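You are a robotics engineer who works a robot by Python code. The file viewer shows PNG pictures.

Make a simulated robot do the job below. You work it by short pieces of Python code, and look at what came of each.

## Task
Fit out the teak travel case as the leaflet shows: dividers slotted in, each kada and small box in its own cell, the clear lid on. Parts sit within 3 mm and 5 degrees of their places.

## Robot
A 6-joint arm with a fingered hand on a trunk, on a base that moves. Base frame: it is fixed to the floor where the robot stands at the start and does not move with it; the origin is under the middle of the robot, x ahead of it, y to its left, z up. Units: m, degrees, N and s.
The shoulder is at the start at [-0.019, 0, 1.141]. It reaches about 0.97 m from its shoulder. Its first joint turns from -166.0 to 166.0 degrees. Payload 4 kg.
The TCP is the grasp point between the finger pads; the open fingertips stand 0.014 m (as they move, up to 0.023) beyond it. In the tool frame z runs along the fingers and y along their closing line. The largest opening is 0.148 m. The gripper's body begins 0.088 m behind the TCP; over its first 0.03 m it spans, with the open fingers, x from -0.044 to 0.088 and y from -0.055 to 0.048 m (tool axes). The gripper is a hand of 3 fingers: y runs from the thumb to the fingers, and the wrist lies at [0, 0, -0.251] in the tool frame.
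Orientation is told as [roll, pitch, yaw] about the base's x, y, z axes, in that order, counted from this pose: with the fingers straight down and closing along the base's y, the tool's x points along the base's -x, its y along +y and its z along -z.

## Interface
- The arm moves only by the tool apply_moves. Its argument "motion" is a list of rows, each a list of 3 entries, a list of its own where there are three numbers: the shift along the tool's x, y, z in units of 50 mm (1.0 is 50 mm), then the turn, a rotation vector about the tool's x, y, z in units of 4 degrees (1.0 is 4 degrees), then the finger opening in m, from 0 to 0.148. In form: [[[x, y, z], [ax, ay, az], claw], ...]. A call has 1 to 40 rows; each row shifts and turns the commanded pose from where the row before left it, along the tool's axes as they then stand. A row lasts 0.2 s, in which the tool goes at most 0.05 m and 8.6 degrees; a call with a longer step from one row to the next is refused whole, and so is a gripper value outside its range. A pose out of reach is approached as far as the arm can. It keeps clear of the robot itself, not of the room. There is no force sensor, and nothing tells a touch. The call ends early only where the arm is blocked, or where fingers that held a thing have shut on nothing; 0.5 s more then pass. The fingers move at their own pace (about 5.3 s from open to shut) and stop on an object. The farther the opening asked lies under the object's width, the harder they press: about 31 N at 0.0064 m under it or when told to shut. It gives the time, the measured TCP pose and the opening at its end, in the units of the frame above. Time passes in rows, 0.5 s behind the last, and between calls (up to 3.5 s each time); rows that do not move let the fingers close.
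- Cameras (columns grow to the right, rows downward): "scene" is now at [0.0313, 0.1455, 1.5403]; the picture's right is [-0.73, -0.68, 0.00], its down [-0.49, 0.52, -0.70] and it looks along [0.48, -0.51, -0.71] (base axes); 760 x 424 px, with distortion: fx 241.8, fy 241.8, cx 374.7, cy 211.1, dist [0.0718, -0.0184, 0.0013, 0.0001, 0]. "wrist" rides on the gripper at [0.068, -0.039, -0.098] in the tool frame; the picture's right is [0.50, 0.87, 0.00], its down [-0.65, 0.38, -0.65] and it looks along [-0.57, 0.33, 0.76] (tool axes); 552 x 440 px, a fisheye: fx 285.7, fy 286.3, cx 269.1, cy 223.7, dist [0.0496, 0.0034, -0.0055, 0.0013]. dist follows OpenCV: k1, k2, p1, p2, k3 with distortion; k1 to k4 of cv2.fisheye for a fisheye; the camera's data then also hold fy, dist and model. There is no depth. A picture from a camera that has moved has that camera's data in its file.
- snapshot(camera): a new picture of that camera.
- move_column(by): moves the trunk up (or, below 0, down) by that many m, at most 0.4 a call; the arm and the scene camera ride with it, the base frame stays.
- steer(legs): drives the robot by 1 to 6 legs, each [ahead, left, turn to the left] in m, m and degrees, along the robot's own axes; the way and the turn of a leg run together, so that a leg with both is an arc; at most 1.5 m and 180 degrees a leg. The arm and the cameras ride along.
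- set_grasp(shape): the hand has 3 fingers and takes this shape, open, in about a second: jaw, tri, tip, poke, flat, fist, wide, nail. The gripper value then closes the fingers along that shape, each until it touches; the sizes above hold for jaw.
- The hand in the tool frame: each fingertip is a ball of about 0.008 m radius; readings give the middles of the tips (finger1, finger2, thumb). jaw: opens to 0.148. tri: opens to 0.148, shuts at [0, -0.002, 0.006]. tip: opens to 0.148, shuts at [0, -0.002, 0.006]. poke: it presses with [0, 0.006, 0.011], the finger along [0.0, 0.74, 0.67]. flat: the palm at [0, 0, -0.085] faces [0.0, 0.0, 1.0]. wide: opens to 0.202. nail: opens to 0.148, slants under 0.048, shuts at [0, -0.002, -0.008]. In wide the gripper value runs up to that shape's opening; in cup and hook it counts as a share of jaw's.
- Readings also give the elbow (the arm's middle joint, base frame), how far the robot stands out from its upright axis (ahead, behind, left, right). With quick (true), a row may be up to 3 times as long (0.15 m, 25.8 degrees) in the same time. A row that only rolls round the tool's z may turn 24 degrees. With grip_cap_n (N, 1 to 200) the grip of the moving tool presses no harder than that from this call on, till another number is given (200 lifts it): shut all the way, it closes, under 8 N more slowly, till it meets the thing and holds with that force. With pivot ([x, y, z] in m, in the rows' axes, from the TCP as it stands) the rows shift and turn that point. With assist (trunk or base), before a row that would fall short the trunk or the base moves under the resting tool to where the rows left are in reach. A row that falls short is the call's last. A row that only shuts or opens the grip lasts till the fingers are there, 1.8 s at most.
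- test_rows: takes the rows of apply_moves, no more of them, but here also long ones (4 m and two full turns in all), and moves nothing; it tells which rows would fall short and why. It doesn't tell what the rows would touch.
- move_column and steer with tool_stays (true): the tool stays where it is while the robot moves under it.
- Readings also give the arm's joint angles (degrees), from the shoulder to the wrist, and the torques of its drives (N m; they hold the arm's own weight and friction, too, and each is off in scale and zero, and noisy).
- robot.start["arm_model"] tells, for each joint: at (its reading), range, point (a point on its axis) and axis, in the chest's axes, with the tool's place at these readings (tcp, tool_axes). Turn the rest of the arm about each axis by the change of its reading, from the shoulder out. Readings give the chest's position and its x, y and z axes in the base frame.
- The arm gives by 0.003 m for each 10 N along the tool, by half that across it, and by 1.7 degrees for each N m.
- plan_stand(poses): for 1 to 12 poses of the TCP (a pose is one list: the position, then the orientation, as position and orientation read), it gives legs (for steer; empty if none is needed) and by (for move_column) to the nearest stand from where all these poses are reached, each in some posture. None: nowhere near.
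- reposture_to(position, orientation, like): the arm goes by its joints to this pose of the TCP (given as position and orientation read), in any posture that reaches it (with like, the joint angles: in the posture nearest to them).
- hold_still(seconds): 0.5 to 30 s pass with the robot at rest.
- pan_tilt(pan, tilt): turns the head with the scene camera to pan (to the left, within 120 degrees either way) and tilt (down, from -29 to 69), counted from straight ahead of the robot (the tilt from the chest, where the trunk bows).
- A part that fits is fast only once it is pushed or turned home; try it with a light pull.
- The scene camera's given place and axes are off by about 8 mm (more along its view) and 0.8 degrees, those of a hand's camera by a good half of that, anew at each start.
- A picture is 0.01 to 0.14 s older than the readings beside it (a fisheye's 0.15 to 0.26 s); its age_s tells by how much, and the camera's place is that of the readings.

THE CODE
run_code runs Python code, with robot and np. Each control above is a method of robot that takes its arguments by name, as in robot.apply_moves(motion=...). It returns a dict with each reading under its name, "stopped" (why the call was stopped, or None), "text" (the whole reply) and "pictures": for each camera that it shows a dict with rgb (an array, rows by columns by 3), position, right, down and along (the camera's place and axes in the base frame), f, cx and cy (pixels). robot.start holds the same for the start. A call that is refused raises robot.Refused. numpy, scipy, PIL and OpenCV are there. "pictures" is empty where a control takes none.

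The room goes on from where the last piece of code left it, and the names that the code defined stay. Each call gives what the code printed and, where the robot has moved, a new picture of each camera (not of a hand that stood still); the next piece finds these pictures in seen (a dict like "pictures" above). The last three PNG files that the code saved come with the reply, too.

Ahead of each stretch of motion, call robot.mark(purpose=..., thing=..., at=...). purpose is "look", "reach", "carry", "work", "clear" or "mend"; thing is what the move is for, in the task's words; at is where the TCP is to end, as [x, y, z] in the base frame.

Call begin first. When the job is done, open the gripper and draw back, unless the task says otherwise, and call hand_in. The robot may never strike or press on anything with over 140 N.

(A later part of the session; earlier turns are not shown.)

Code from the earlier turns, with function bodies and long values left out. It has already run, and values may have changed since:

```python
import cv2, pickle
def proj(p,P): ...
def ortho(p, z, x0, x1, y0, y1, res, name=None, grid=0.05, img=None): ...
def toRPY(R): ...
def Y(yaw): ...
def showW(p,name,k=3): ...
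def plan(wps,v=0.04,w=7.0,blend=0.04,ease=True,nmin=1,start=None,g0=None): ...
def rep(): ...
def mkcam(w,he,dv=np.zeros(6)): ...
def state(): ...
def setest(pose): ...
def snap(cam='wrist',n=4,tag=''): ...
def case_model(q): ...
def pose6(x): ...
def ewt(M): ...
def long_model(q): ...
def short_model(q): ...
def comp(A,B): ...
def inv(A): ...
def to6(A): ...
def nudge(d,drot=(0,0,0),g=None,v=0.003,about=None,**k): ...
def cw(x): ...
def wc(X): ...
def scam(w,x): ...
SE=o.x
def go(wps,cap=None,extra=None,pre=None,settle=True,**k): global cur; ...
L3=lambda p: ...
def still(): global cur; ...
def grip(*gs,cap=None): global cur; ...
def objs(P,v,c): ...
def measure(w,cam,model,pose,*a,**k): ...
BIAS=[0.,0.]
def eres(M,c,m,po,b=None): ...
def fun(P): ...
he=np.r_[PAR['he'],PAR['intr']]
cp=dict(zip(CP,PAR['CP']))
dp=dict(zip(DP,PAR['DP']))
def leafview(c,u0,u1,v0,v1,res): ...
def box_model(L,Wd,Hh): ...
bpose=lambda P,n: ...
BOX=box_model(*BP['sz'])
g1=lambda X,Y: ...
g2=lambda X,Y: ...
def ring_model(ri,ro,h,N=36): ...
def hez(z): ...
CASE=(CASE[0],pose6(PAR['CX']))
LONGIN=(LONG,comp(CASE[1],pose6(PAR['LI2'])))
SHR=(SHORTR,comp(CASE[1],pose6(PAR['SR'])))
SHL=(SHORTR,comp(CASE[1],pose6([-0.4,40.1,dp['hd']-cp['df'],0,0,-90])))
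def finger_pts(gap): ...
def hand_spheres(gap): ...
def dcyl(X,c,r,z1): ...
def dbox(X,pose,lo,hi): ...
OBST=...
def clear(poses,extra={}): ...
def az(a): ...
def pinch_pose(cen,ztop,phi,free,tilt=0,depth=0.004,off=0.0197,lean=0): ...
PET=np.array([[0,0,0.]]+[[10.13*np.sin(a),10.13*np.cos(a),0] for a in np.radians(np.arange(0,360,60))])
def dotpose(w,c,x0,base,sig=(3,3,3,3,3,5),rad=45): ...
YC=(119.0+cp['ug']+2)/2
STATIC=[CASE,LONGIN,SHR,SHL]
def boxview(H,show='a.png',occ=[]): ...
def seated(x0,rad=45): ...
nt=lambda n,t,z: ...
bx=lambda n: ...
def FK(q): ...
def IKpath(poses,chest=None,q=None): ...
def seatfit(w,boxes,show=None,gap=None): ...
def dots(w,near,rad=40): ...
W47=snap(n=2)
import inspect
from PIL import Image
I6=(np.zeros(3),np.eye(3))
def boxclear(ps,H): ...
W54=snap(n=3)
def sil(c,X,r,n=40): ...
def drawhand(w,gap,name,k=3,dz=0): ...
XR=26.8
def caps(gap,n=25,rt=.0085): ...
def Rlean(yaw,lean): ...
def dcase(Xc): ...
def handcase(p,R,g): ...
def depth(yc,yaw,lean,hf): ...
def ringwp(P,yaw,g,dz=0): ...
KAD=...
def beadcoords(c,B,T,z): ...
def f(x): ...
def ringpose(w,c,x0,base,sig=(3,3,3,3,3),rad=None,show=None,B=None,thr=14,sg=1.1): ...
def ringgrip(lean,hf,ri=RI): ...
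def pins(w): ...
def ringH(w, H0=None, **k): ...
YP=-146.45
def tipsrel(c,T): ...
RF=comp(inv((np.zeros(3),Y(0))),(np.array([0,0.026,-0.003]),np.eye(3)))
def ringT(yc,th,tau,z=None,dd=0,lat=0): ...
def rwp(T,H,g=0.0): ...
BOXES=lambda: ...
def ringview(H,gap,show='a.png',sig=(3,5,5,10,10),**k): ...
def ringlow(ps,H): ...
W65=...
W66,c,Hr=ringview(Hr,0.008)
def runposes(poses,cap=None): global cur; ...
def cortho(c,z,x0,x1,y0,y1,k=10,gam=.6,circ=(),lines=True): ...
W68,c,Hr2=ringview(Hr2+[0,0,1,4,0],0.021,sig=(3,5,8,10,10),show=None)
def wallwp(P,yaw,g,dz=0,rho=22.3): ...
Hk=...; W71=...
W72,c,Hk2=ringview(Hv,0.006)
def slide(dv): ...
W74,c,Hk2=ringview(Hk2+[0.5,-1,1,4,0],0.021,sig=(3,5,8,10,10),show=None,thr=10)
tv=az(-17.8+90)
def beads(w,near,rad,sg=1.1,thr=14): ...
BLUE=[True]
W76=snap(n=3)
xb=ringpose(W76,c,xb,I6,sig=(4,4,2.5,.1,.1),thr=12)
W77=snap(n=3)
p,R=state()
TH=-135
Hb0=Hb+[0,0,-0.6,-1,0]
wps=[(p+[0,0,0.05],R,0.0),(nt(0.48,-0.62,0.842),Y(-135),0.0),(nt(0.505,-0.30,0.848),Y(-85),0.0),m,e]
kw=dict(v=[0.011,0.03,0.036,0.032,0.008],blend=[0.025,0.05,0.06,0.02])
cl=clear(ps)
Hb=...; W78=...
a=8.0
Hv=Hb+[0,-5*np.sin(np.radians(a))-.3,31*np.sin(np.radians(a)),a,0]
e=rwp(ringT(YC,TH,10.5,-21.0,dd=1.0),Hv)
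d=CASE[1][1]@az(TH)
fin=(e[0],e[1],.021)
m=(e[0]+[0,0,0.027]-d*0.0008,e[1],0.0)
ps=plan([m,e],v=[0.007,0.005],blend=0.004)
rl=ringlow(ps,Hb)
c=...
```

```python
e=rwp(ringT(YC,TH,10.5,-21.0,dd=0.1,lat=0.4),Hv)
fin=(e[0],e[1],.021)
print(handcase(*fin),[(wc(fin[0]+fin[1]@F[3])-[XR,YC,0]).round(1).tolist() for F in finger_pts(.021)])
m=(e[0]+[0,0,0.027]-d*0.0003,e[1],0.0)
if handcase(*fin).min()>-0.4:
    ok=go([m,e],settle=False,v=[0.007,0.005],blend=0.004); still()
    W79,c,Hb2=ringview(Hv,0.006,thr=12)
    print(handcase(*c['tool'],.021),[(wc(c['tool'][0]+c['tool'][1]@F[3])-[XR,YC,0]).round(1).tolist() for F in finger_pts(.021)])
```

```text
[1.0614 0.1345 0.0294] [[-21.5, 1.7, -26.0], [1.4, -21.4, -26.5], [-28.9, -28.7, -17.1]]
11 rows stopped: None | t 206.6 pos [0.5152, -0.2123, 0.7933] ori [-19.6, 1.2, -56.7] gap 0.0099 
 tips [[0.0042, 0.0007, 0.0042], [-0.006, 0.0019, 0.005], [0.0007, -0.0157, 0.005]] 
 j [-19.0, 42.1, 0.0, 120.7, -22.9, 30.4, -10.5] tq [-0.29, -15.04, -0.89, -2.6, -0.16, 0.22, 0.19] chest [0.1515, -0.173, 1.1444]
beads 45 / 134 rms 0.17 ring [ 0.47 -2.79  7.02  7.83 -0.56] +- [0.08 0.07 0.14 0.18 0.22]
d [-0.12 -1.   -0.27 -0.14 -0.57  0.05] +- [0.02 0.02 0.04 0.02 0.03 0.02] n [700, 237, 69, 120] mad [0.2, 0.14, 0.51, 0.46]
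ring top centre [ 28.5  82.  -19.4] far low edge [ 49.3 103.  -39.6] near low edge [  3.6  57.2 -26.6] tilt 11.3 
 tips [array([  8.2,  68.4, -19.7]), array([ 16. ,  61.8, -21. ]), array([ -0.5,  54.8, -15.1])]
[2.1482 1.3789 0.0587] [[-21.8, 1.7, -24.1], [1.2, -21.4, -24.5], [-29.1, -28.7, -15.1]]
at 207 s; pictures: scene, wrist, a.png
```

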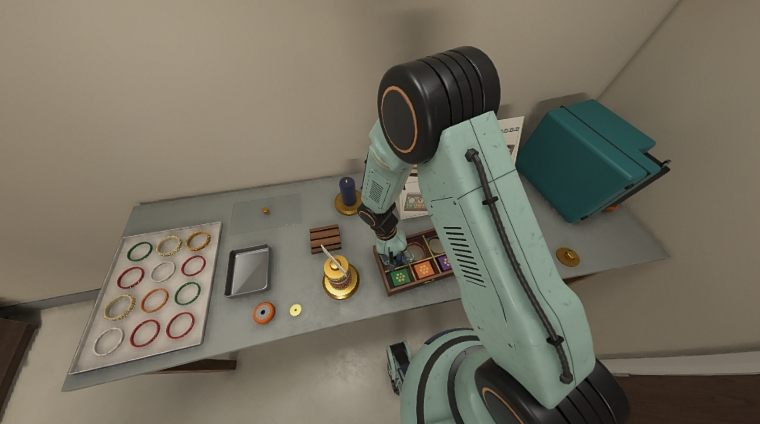

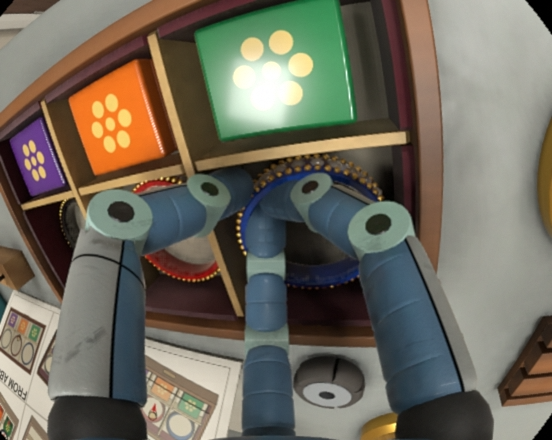

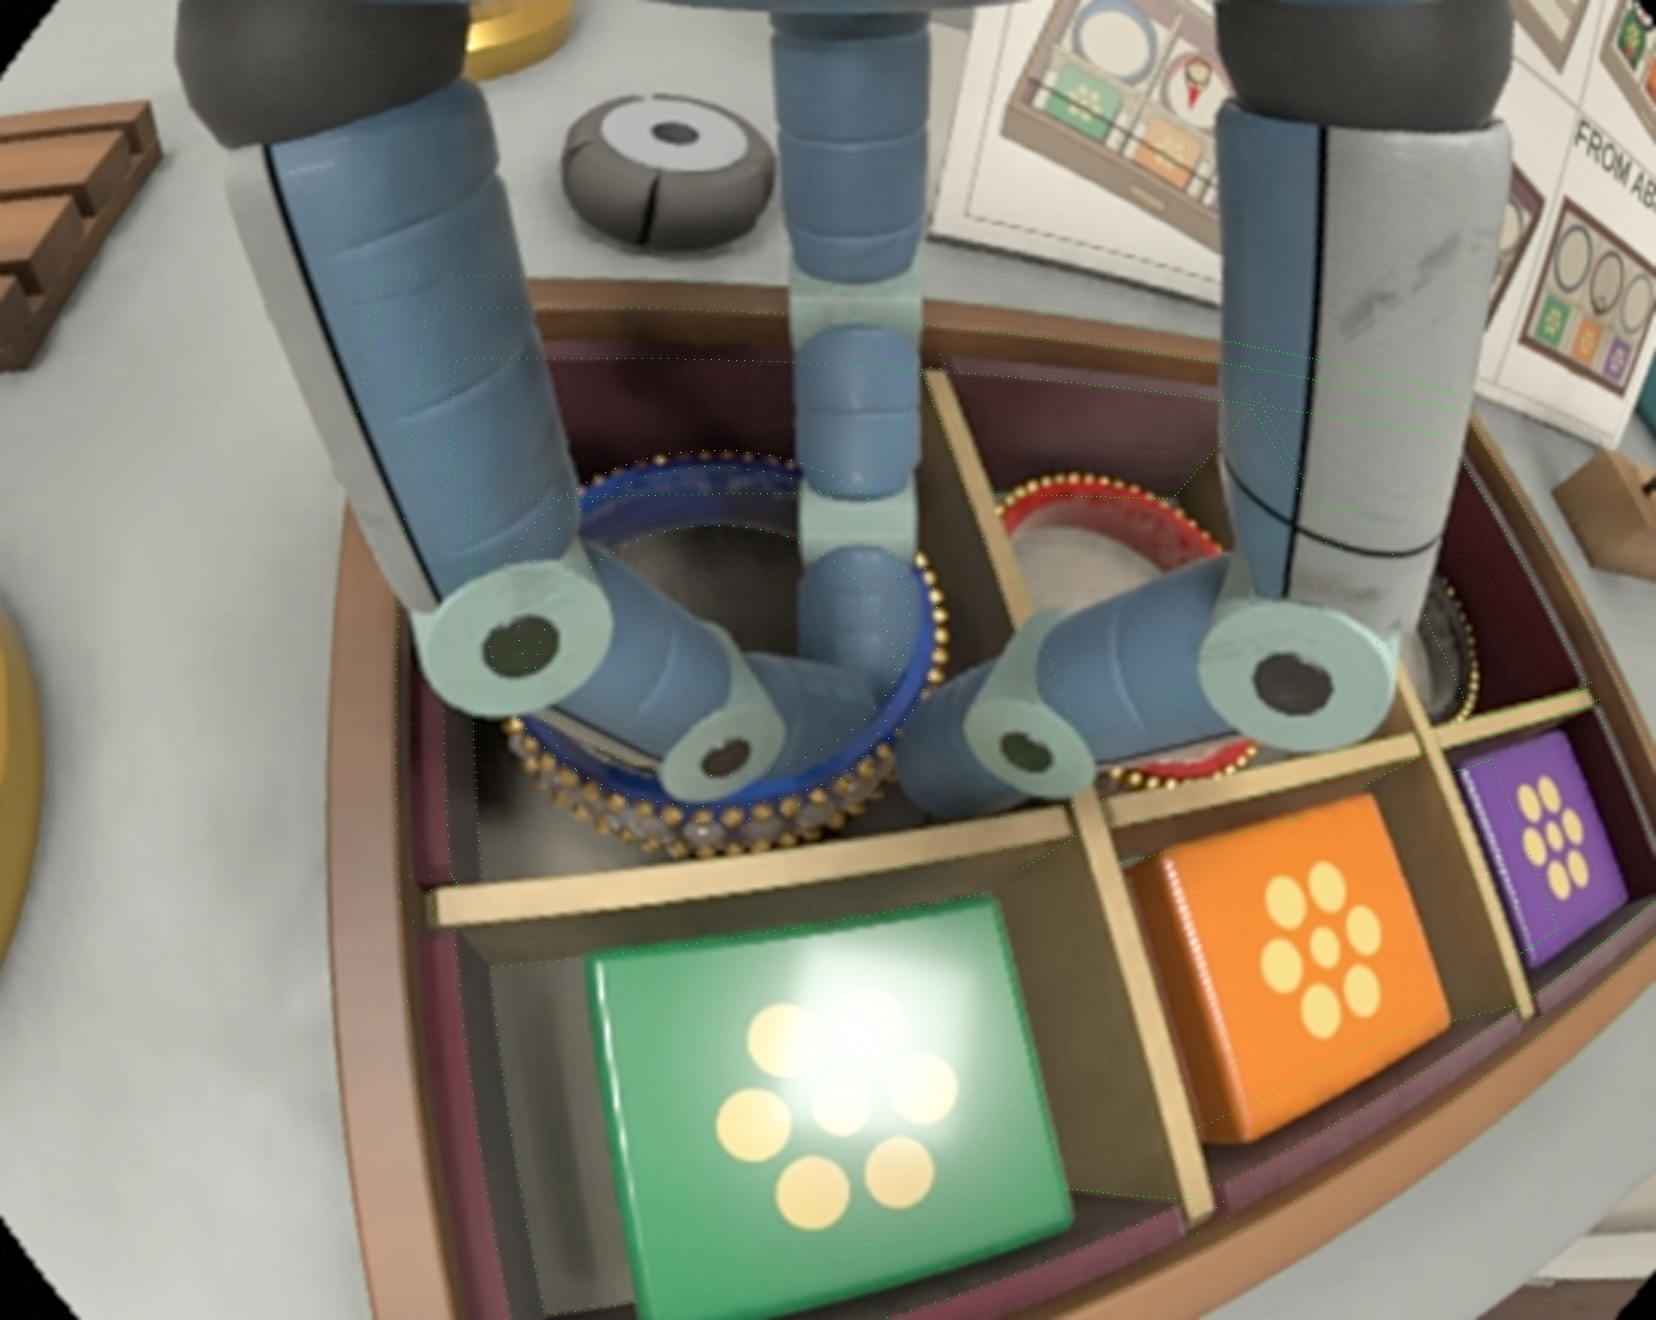

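```python
robot.mark(purpose='clear',thing='blue kada',at=L3(c['tool'][0]))
grip(0.021); still()
W80,c,Hb2=ringview(np.array([-0.25,-3.0,-0.5,19,-1.5]),0.021,sig=(3,5,8,10,10),show=None,thr=10)
Image.fromarray(np.hstack([cortho(c,-41,-20,72,-46+YC,46+YC,8,circ=[(XR,YC,29,(0,255,255))]),cortho(c,-27.5,-20,72,-46+YC,46+YC,8,circ=[(XR,YC,33.55,(0,255,255))])])).save('a.png')
RB=33.7; xbs=ringpose(W80,c,[27,YC,-26.2,0,0],CASE[1],sig=(3,3,.1,.05,.05),thr=10)
```

```text
stopped: None | t 208.4 pos [0.5147, -0.2122, 0.7934] ori [-19.6, 1.2, -56.7] gap 0.0211 
 tips [[0.016, 0.0088, 0.006], [-0.0161, 0.0097, 0.0046], [0.0007, -0.0184, 0.0059]] 
 j [-19.0, 42.0, 0.0, 120.8, -23.0, 30.3, -10.3] tq [0.61, -15.03, -0.74, -4.28, -0.35, 0.2, 0.2] chest [0.1513, -0.173, 1.1444]
beads 43 / 110 rms 0.19 ring [-0.87 -2.74 -0.7  19.   -2.96] +- [0.09 0.07 0.13 0.27 0.27]
d [-0.08 -1.07  0.34 -0.17 -0.63  0.04] +- [0.02 0.02 0.04 0.02 0.03 0.02] n [700, 188, 57, 126] mad [0.2, 0.15, 0.5, 0.5]
ring top centre [ 25.6  81.1 -26.5] far low edge [ 49.  104.4 -40.6] near low edge [  2.9  57.1 -40.5] tilt 2.1 
 tips [array([  4.8,  81.7, -23.8]), array([ 27.3,  59.7, -24.5]), array([ -2.6,  52.7, -15. ])]
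beads 39 / 109 rms 0.28 ring [ 25.42  81.02 -25.94  -0.01  -0.05] +- [0.05 0.05 0.08 0.05 0.05]
at 209 s; pictures: scene, wrist, a.png
```

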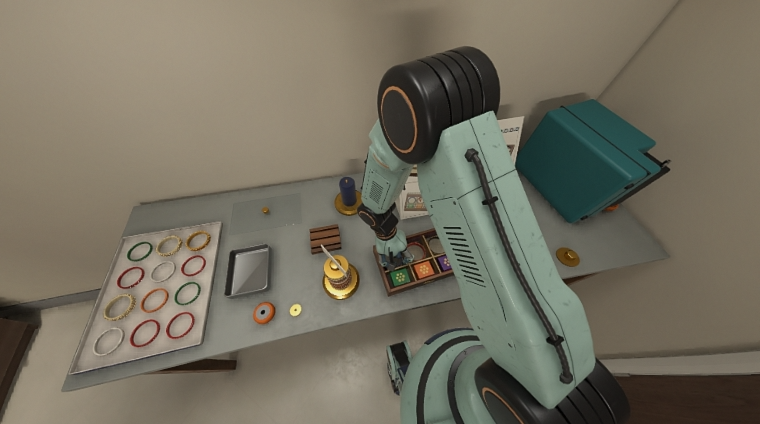

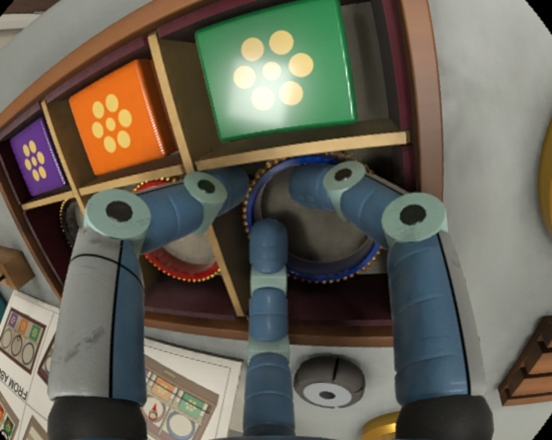

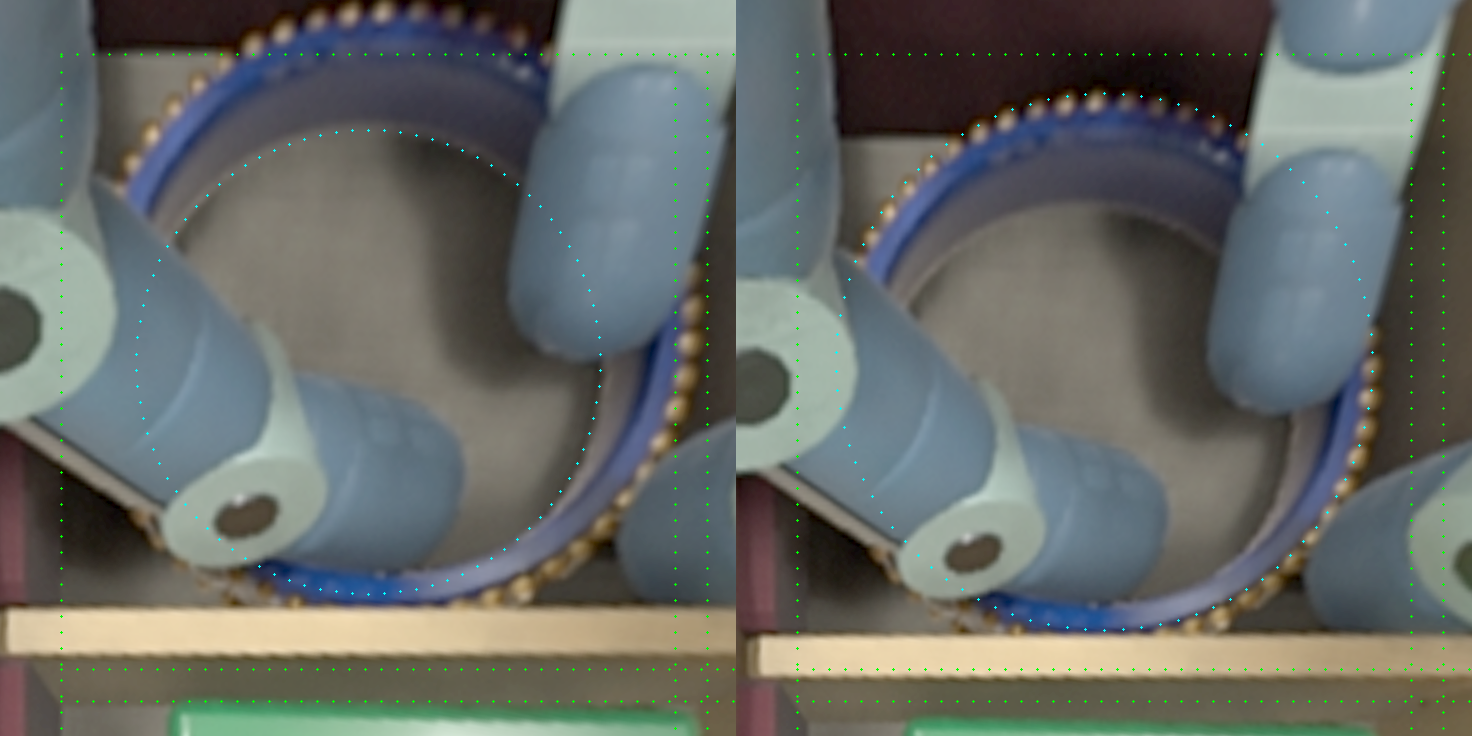

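```python
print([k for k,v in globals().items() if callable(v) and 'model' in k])
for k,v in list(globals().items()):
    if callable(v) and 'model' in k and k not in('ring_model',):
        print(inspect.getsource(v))
print(PET)
for s_ in (LONGIN,SHR,SHL): print(to6(comp(inv(CASE[1]),s_[1])).round(2))
print(to6(CASE[1]))
```

```text
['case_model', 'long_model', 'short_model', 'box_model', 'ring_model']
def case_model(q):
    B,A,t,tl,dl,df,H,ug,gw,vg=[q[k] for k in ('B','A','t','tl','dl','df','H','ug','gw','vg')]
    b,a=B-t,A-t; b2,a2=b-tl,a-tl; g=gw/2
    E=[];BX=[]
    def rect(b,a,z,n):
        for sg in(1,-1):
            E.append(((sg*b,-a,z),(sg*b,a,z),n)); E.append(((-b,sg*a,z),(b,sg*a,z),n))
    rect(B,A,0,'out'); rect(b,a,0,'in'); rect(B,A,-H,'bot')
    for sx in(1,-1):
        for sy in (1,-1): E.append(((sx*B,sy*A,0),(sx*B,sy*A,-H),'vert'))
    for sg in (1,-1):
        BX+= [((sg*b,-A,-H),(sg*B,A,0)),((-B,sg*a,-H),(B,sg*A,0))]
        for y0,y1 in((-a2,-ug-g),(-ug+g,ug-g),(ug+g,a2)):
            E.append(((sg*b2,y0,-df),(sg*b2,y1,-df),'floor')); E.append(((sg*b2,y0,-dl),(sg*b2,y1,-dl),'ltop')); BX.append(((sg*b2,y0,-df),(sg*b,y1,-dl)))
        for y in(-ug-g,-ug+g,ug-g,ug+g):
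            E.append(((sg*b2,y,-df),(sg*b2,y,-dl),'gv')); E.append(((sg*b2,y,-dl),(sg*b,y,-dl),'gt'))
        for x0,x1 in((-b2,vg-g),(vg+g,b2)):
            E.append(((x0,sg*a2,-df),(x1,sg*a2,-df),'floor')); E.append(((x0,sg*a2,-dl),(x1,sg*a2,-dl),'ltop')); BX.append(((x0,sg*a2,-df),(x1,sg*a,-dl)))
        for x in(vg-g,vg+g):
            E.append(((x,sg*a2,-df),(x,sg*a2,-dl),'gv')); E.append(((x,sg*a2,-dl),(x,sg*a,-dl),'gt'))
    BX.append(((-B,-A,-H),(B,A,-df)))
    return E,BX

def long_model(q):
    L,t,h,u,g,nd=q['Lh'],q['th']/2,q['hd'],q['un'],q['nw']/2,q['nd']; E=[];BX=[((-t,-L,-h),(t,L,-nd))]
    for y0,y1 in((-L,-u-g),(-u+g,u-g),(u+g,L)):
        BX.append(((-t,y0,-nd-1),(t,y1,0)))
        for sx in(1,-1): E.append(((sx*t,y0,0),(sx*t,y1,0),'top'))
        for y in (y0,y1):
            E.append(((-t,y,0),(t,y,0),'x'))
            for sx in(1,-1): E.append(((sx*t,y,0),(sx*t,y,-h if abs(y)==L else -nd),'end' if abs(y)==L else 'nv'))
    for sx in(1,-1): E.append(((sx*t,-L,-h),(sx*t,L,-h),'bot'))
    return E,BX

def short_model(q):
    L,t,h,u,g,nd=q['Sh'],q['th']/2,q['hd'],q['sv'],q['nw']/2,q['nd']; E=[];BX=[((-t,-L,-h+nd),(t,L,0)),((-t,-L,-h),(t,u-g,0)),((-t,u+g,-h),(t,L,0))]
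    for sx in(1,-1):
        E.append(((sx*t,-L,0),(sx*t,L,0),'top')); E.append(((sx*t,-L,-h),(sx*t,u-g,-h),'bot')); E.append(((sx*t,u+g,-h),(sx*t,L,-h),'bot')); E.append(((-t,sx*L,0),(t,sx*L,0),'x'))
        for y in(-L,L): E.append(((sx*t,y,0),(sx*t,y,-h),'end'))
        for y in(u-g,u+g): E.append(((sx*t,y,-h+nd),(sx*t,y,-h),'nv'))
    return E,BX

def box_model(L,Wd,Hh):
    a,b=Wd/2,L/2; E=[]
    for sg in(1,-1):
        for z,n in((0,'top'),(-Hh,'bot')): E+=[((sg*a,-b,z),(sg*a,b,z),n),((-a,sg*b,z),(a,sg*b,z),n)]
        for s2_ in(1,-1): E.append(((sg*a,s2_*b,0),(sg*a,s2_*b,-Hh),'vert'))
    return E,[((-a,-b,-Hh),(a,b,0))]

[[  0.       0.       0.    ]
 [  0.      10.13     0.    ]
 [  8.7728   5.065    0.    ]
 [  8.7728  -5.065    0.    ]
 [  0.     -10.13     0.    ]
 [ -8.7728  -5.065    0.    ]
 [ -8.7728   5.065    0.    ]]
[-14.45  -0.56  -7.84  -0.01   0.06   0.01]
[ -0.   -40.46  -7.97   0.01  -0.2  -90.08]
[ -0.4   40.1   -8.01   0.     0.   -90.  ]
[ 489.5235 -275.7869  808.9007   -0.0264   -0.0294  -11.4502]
at 209 s; pictures: none, as the robot has not moved
```

```python
import time
t0=time.time()
VW={'47':(W47,'op',''),'54':(W54,'gop',''),'65':(W65,'gop',''),'66':(W66,'gop',''),'68':(W68,'gop','r'),'71':(W71,'gop','r'),'72':(W72,'gop','r'),'74':(W74,'gop','rk'),'78':(W78,'gop','rk'),'80':(W80,'gop','rkb')}
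HELD={'65':Hr,'66':Hr,'71':Hk,'72':Hk+[0,-1,3.3,5.8,0],'78':Hb}
ck=['B','A','t','tl','dl','df','H','ug','gw','vg']
G0=dict(intr=np.r_[he[6:9],0,0,0.],cd=np.array([cp[k] for k in ck]),th=np.array([dp['th']]),bias=np.array(BIAS,float),
        d0=to6(comp(inv(CASE[1]),LONGIN[1])),d1=to6(comp(inv(CASE[1]),SHR[1])),d2=to6(comp(inv(CASE[1]),SHL[1])),
        g=np.array([-42,80.5,-1.2]),o=np.array([-41.5,1.5,180.6]),p=np.array([-41.2,-80,0.2]),bz=np.array([-11.7,1.0]),
        r=np.array([26,.4,33.55]),k=np.array([26.2,-80.6,33.55]),b=np.array([25.5,81,33.8]),rz=np.array([-27.6]))
SG=dict(intr=[.5,2,2,.2,.01,.005],cd=[.3,.5,1,1,1,2,1,1,1,1],th=[.3],bias=[.3]*len(BIAS),d0=[1,1,1,.3,1.5,.3],d1=[1,1,1,.3,1.5,.5],d2=[1,1,1,.3,1.5,.5],g=[5,5,3],o=[5,5,3],p=[5,5,3],bz=[3,.03],r=[5,5,.5],k=[5,5,.5],b=[5,5,.5],rz=[2])
def vcam(w,G,dv):
    c=mkcam(w,np.r_[he[:6],G['intr'][:3]],dv); c['fy']=c['fy']*(1+G['intr'][3]/100); c['dist']=np.array(w['dist'])+[G['intr'][4],G['intr'][5],0,0]; return c
def gobjs(G):
    q=dict(dp); q['th']=G['th'][0]; sm=short_model(q)
    return [(case_model(dict(zip(ck,G['cd']))),CASE[1]),(long_model(q),comp(CASE[1],pose6(G['d0']))),(sm,comp(CASE[1],pose6(G['d1']))),(sm,comp(CASE[1],pose6(G['d2'])))]
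gbox=lambda G,n:comp(CASE[1],pose6([G[n][0],G[n][1],G['bz'][0],0,0,G[n][2]]))
def gdots(G,n): T=gbox(G,n); return PET*G['bz'][1]/1000@T[1].T+T[0]
def gring(c,B,G,n): return beadcoords(c,B,comp(CASE[1],pose6([G[n][0],G[n][1],G['rz'][0],0,0,0])),0)[0]-G[n][2]
def disc(T): return [(box_model(50,50,14),comp(T,pose6([0,0,0,0,0,a]))) for a in (0,22,45,67)]
def observe(key,G,dv,rng):
    w,bs,rs=VW[key]; c=vcam(w,G,dv); O=gobjs(G)
    occ=[(BOX,gbox(G,n)) for n in bs]
    for n in rs: occ+=disc(comp(CASE[1],pose6([G[n][0],G[n][1],-26,0,0,0])))
    if key in HELD: occ+=disc(comp(comp(c['tool'],RF),pose6(np.r_[HELD[key],0])))
    Ms=[measure(w,c,m,po,rng,step=3,occ=O[:i]+O[i+1:]+occ) for i,(m,po) in enumerate(O)]
    Ds={}
    for n in bs:
        uv=proj(c,gdots(G,n)); D=dots(w,uv[0],45)
        if not D: continue
        A=np.array([d[1] for d in D]); D=np.array([d[0] for d in D]); dd=np.linalg.norm(D[:,None]-uv[None],axis=2); j=dd.argmin(1)
        ar=cv2.contourArea(uv[1:].astype(np.float32))/266.6
        ok=(dd.min(1)<rng+1)&(A/ar>np.where(j==0,22,45))&(A/ar<np.where(j==0,55,85))
        if ok.any(): Ds[n]=(j[ok],D[ok])
    Bs={}
    for n in rs:
        BLUE[0]=n=='b'; B=beads(w,proj(c,cw([G[n][0],G[n][1],-27])[None])[0],110,thr=10)
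        if len(B)==0: continue
        B=B[~w['mask'][B[:,1].round().astype(int),B[:,0].round().astype(int)]]; B=B[abs(gring(c,B,G,n))<rng*.5]
        if len(B)>5: Bs[n]=B
    return Ms,Ds,Bs
def vres(key,G,dv,ob,O):
    c=vcam(VW[key][0],G,dv); Ms,Ds,Bs=ob; r=[]
    for M,(m,po) in zip(Ms,O):
        if len(M): r.append(eres(M,c,m,po,G['bias'])*ewt(M))
    for n,(j,D) in Ds.items(): r.append((proj(c,gdots(G,n))[j]-D).ravel()/.25)
    for n,B in Bs.items(): r.append(gring(c,B,G,n)/.4)
    return np.concatenate(r)
keys=list(G0); sz=np.cumsum([0]+[len(G0[k]) for k in keys]); un=lambda x:{k:x[sz[i]:sz[i+1]] for i,k in enumerate(keys)}
g0=np.concatenate([G0[k] for k in keys]); gs=np.concatenate([SG[k] for k in keys]); g=g0.copy(); ng=len(g)
DV={k:(v[0]['P']['d'].copy() if 'P' in v[0] else np.zeros(6)) for k,v in VW.items()}; ds=np.array([1.5,1.5,1,.3,.3,.4])
def BA(rngs):
    global g,OB,covg
    for rng in rngs:
        OB={k:observe(k,un(g),DV[k],rng) for k in VW}
        for it in range(3):
            N=ng+6*len(VW); Hs=np.diag(np.r_[1/gs**2,np.tile(1/ds**2,len(VW))]); b=np.r_[(g-g0)/gs**2,np.concatenate([DV[k]/ds**2 for k in VW])]
            Gs=[un(g+np.eye(ng)[i]*gs[i]*.01) for i in range(ng)]; Os=[gobjs(G) for G in Gs]; O=gobjs(un(g))
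            for vi,k in enumerate(VW):
                r=vres(k,un(g),DV[k],OB[k],O); J=np.zeros((len(r),N))
                for i in range(ng): J[:,i]=(vres(k,Gs[i],DV[k],OB[k],Os[i])-r)/(gs[i]*.01)
                for i in range(6): J[:,ng+6*vi+i]=(vres(k,un(g),DV[k]+np.eye(6)[i]*.01,OB[k],O)-r)/.01
                wt=1/(1+(r/.8)**2); Hs+=J.T@(J*wt[:,None]); b+=J.T@(r*wt)
            st=-np.linalg.solve(Hs,b); g=g+st[:ng]
            for vi,k in enumerate(VW): DV[k]=DV[k]+st[ng+6*vi:ng+6*vi+6]
    covg=np.linalg.inv(Hs); S=un(np.sqrt(np.diag(covg))[:ng])
    for k in keys: print(k,un(g)[k].round(3 if k in('intr','bz') else 2),'+-',S[k].round(2))
    G=un(g); O=gobjs(G)
    for k in VW:
        c_=vcam(VW[k][0],G,DV[k]); print(k,DV[k].round(2),[round(float(np.median(abs(eres(M,c_,m,po,G['bias'])))),2) for M,(m,po) in zip(OB[k][0],O) if len(M)],{n:(len(j),(proj(c_,gdots(G,n))[j]-D).mean(0).round(2).tolist()) for n,(j,D) in OB[k][1].items()},{n:len(B) for n,B in OB[k][2].items()})
BA((2.5,1.5)); print(time.time()-t0)
```

```text
intr [-0.018 -0.853 -0.064 -0.025 -0.002  0.001] +- [0.08 0.3  0.33 0.04 0.   0.  ]
cd [ 77.41 131.31   7.61   4.39   6.49  41.12  47.66  40.33   4.8  -13.64] +- [0.09 0.15 0.08 0.05 0.06 0.1  0.7  1.   0.91 0.54]
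th [3.86] +- [0.03]
bias [0.61 0.09] +- [0.06 0.16]
d0 [-14.06  -1.21  -7.35   0.02   0.3   -0.  ] +- [0.03 0.15 0.09 0.04 0.65 0.02]
d1 [ -0.53 -41.    -7.37   0.06  -0.66 -89.97] +- [0.14 0.09 0.1  0.09 0.84 0.06]
d2 [ -0.47  40.2   -7.27  -0.01  -0.29 -90.05] +- [0.13 0.08 0.11 0.11 0.84 0.05]
g [-41.91  80.54  -1.31] +- [0.06 0.1  0.18]
o [-41.44   1.74 180.53] +- [0.06 0.06 0.14]
p [-40.75 -80.61   0.2 ] +- [0.14 0.15 3.  ]
bz [-11.198   0.997] +- [0.07 0.  ]
r [26.15  0.13 33.73] +- [0.06 0.08 0.06]
k [ 26.1  -81.3   33.85] +- [0.16 0.16 0.1 ]
b [26.21 80.9  34.22] +- [0.13 0.21 0.1 ]
rz [-28.03] +- [0.14]
47 [ 0.45 -0.21 -1.96 -0.01 -0.07  0.02] [0.09, 0.08, 0.94, 0.08] {} {}
54 [ 1.22 -0.07 -0.17 -0.03 -0.06 -0.02] [0.1, 0.08, 0.35, 0.08] {'g': (5, [0.03, -0.02]), 'o': (6, [-0.05, -0.01])} {}
65 [ 0.22  0.13 -0.03  0.04  0.06  0.01] [0.09, 0.05, 0.83, 0.1] {'g': (4, [-0.02, -0.05])} {}
66 [ 1.01  0.81 -0.16  0.04 -0.04 -0.04] [0.1, 0.04, 0.18, 0.1] {'g': (5, [0.02, 0.01]), 'o': (2, [-0.1, -0.09])} {}
68 [ 0.36  0.42  0.75  0.06 -0.12 -0.02] [0.1, 0.05, 0.2, 0.08] {'g': (5, [0.02, 0.03]), 'o': (4, [0.05, 0.09])} {'r': 22}
71 [ 1.36 -0.13  0.67  0.02 -0.08 -0.  ] [0.1, 0.05, 0.07, 0.05] {'o': (7, [0.01, 0.0])} {'r': 41}
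72 [ 0.51  0.76  0.23 -0.03 -0.08  0.01] [0.09, 0.04, 0.1, 0.03] {'o': (7, [-0.02, -0.0]), 'p': (1, [-0.03, 0.0])} {'r': 37}
74 [ 0.74 -0.15  0.25 -0.06 -0.02  0.01] [0.1, 0.04, 0.08, 0.02] {'o': (7, [-0.01, 0.02]), 'p': (1, [0.03, -0.0])} {'r': 37, 'k': 25}
78 [-0.58 -0.99  0.18 -0.02 -0.17  0.02] [0.11, 0.07, 0.1, 0.06] {'g': (4, [0.02, -0.03]), 'o': (7, [-0.03, 0.0])} {'r': 17, 'k': 6}
80 [-0.03 -1.05  0.75  0.04 -0.08 -0.03] [0.12, 0.06, 0.13, 0.06] {'g': (2, [-0.51, 0.29]), 'o': (7, [0.03, 0.06])} {'r': 12, 'b': 28}
7.90636944770813
at 209 s; pictures: none, as the robot has not moved
```

```python
G=un(g); GF=G
he_old=he.copy(); CASE_old=CASE; STATIC_old=STATIC; cp_old=dict(cp)
O=gobjs(G); cp=dict(zip(ck,G['cd'])); CASE=O[0]; LONGIN,SHR,SHL=O[1:]; STATIC=O; DIV=O[1:]; BIAS=G['bias'].copy()
xgs=np.array([*G['g'][:2],-11.6,0,0,G['g'][2]]); xo=np.array([*G['o'][:2],-11.6,0,0,G['o'][2]]); xp=np.array([*G['p'][:2],-11.6,0,0,.2])
S2=snap('scene',n=8); sc=scam(S2,SE)
ortho(sc,0.764+0.00475,0.76,1.06,-0.07,0.29,0.0004,name='a.png',grid=0.04)
c=mkcam(W80,he,DV['80']); setest(c['tool']); p,R=state()
up=-R[:,2]*0.7+np.array([0,0,.3]); YL=-47.5; STEP=0.25
e=(nt(0.695,0.05,0.85),Y(YL),.045)
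wps=[(p+up*0.05,R,.021),e]; kw=dict(v=[0.012,0.03],blend=[0.02])
ps=plan(wps,**kw); hc=[float(handcase(*q).min().round(1)) for q in ps]; print(len(ps),clear(ps),hc); print(IKpath(ps)[::3])
print(clear([(e[0]+tv*s_,e[1],.045) for s_ in np.linspace(0,STEP,20)]))
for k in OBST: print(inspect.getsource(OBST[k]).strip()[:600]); 
```

```text
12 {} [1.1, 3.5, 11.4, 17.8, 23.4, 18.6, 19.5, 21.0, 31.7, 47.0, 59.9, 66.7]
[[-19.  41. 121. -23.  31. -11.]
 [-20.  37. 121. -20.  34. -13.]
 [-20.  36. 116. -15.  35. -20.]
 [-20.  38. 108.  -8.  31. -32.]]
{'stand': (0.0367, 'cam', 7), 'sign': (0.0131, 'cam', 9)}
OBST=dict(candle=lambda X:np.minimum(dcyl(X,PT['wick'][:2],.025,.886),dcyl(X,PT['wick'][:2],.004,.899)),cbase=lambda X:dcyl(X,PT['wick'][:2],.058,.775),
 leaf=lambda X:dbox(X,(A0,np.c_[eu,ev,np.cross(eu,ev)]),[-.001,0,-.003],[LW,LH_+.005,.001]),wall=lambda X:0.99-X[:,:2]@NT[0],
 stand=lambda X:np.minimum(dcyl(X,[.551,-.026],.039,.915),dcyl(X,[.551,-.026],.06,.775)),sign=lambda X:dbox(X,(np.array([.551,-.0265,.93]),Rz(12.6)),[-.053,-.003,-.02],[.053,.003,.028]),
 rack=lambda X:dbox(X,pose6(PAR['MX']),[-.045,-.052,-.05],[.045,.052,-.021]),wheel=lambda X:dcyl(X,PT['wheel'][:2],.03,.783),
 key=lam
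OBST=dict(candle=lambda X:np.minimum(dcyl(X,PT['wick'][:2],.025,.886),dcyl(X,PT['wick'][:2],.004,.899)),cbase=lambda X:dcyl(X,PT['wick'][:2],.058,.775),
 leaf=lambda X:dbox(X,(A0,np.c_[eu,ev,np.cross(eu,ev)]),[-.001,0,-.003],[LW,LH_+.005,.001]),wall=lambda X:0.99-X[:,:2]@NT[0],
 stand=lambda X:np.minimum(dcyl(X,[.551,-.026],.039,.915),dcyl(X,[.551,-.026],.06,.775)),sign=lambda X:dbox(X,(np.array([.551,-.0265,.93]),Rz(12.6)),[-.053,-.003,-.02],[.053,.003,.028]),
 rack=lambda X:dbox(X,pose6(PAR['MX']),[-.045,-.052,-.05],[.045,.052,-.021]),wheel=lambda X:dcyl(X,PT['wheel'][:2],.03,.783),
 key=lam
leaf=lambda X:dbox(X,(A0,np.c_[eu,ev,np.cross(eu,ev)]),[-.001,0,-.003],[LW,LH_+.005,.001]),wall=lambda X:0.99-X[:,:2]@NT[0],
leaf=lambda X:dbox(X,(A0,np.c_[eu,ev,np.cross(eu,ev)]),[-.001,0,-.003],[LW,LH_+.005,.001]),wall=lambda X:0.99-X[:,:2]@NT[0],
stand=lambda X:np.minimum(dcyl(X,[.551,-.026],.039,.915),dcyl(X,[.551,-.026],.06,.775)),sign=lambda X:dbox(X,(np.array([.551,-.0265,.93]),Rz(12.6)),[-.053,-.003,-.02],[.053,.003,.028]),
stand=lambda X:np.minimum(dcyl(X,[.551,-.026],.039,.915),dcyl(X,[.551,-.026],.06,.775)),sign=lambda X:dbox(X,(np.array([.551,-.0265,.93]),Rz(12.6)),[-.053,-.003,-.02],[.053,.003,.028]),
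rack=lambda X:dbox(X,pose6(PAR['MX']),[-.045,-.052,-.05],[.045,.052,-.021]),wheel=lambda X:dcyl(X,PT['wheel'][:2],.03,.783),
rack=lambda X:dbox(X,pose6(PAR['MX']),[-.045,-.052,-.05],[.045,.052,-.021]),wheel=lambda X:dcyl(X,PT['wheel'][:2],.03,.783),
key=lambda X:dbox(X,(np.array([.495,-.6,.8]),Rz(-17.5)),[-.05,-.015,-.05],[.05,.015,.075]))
at 209 s; pictures: a.png
```

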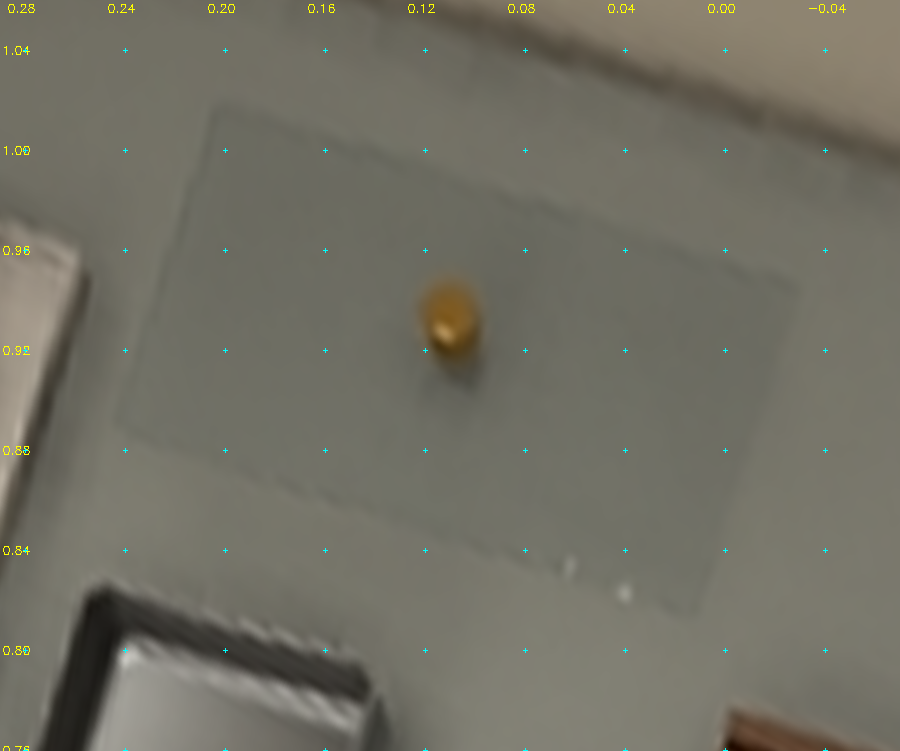

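```python
e=(nt(0.725,0.06,0.895),Y(YL),.045)
wps=[(p+up*0.05,R,.021),e]
ps=plan(wps,**kw); cl=clear(ps+[(e[0]+tv*s_,e[1],.045) for s_ in np.linspace(0,STEP,20)]); print(len(ps),cl)
KN=np.array([0.9155,0.1085,0.782])
if all(v[0]>.03 for v in cl.values()):
    robot.mark(purpose='reach',thing='clear lid',at=L3(KN))
    ok=go(wps,settle=False,**kw)
    if ok:
        cur=robot.steer(legs=[[0,STEP,0]]); rep(); print(cur['robot x, y, heading'])
        W81=snap(n=8); showW(W81,'a.png'); c=mkcam(W81,he)
        ortho(c,0.764,0.76,1.06,-0.07,0.29,0.0004,name='b.png',grid=0.04)
```

```text
13 {'candle': (0.0308, 'f2', 14)}
13 rows stopped: None | t 211.9 pos [0.7109, -0.1605, 0.8918] ori [-0.3, 0.3, -47.7] gap 0.0437 
 tips [[0.0261, 0.0157, 0.0054], [-0.0255, 0.0151, 0.0057], [-0.0001, -0.0318, 0.0052]] 
 j [-20.4, 37.2, 0.0, 97.5, -3.6, 39.4, -37.0] tq [-0.61, -17.31, -1.17, -5.88, -0.06, -0.07, 0.25] chest [0.1516, -0.173, 1.1444]
stopped: None | t 214.8 pos [0.7873, 0.074, 0.8933] ori [-0.1, 0.2, -48.1] gap 0.0436 
 tips [[0.0261, 0.0157, 0.0054], [-0.0255, 0.0151, 0.0057], [-0.0001, -0.0318, 0.0052]] 
 j [-20.3, 37.1, 0.0, 97.6, -3.6, 39.4, -37.1] tq [-0.36, -17.3, -1.34, -5.22, -0.07, 0.0, 0.17] chest [0.2287, 0.0621, 1.1451]
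[0.2758, 0.0523, -18.1]
at 215 s; pictures: scene, wrist, a.png, b.png
```

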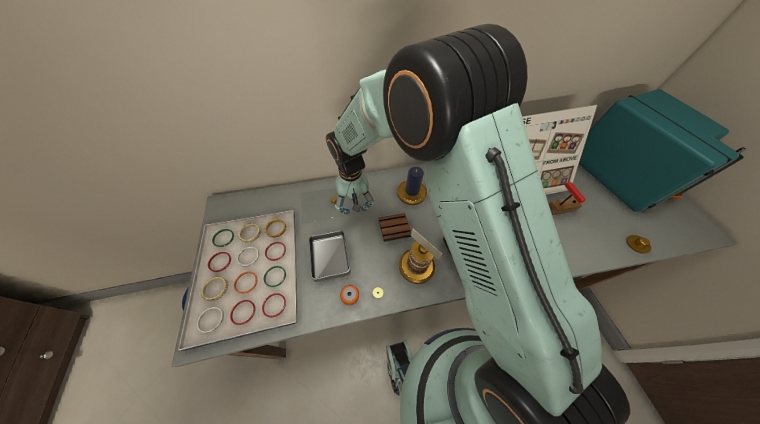

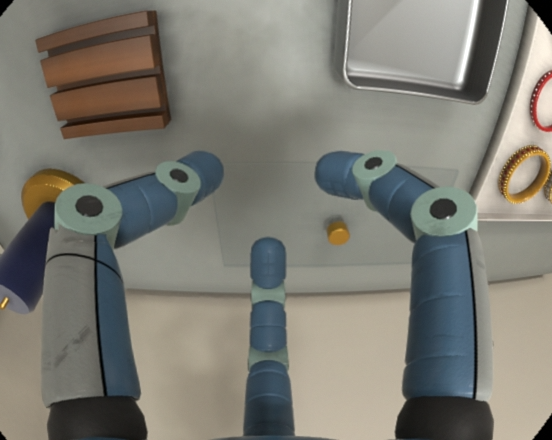

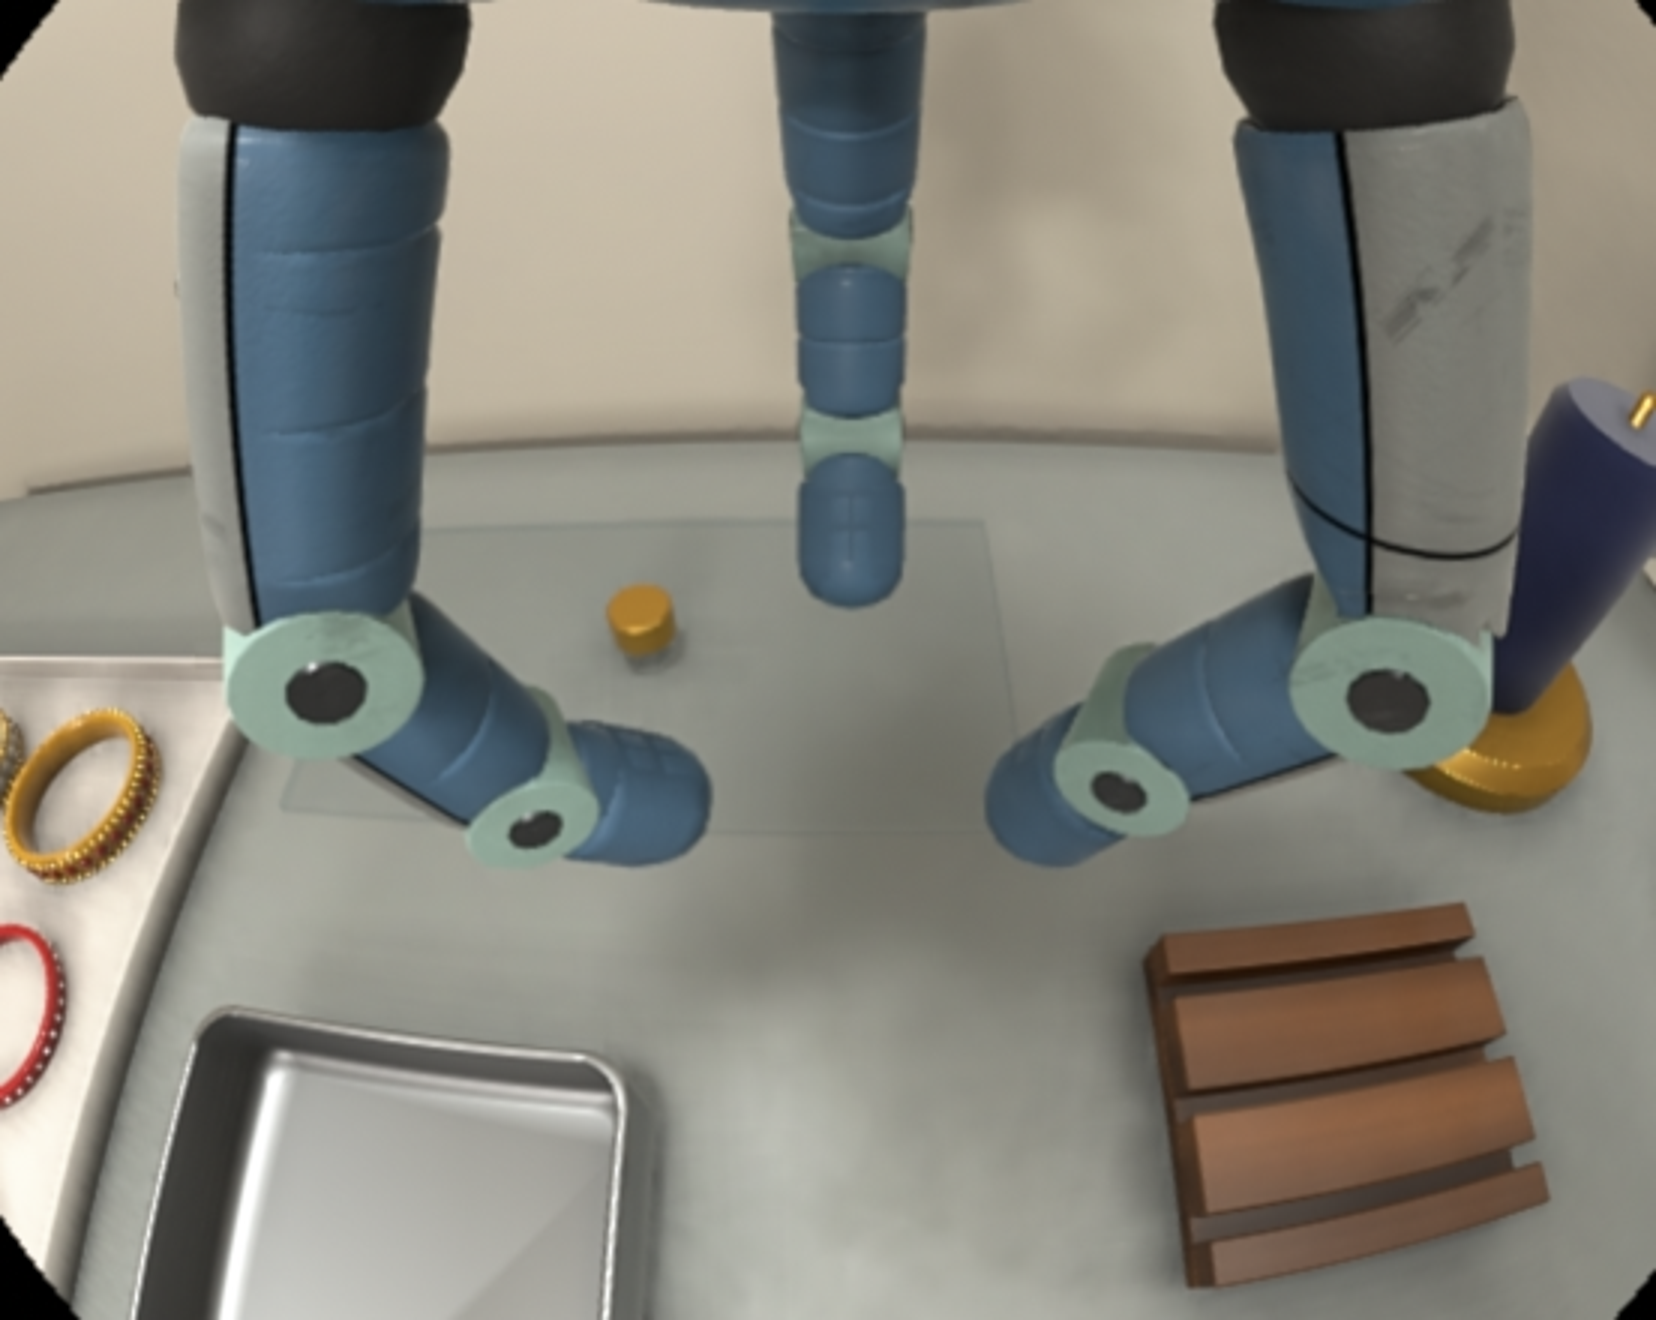

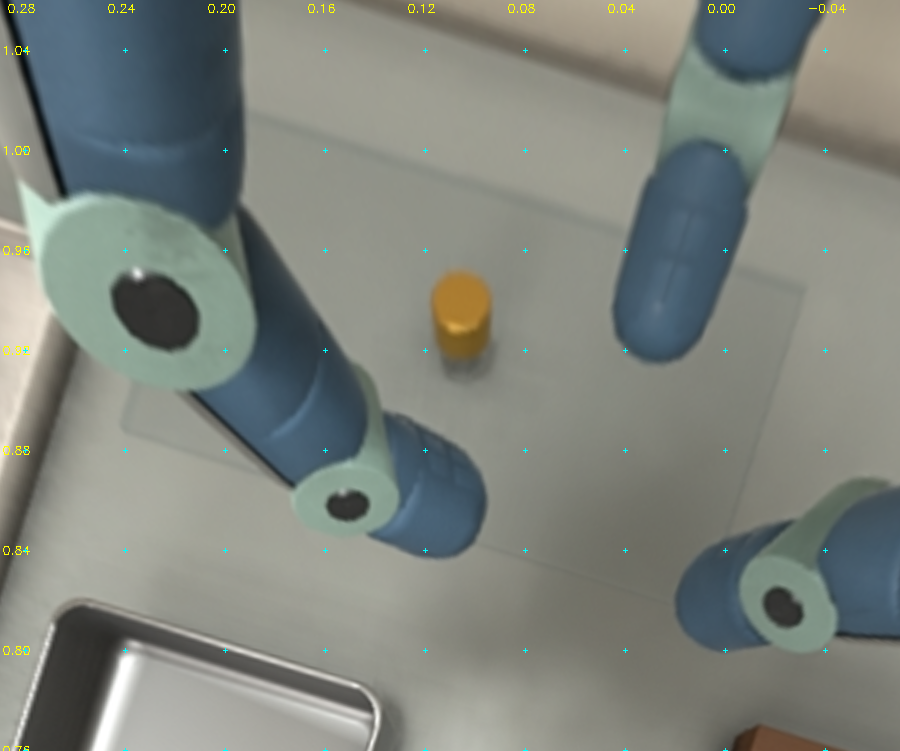

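```python
KN=np.array([0.9165,0.1046,0.787]); c81=c; setest(c['tool']); p,R=state(); YL=-48
robot.mark(purpose='reach',thing='clear lid',at=L3(KN))
wps=[(KN+[-0.008,-0.002,0.05],Y(YL),.04),(KN+[0,0,0.026],Y(YL),.038)]
ok=go(wps,settle=False,v=[0.028,0.013],blend=0.02); still()
W82=snap(n=10); c=mkcam(W82,he)
def enh(w,name,k=3,gain=6,sg=6):
    im=w['rgb'].astype(np.float32); d=im-cv2.medianBlur(w['rgb'],15).astype(np.float32)
    o=np.clip(im*0.8+gain*cv2.GaussianBlur(d,(0,0),0.5),0,255).astype(np.uint8)[::-1,::-1]
    Image.fromarray(cv2.resize(o,None,fx=k,fy=k,interpolation=cv2.INTER_CUBIC)).save(name)
showW(W82,'a.png'); enh(W82,'b.png')
```

```text
9 rows stopped: None | t 216.9 pos [0.9164, 0.1058, 0.8126] ori [-0.2, 0.2, -48.1] gap 0.0382 
 tips [[0.0238, 0.0125, 0.0063], [-0.0247, 0.0126, 0.0059], [-0.0004, -0.0265, 0.0065]] 
 j [-22.3, 62.9, 0.0, 57.7, -3.1, 53.6, -36.0] tq [0.35, -22.88, -1.44, -6.87, -0.17, -0.1, 0.34] chest [0.2282, 0.0632, 1.1446]
at 217 s; pictures: scene, wrist, a.png, b.png
```

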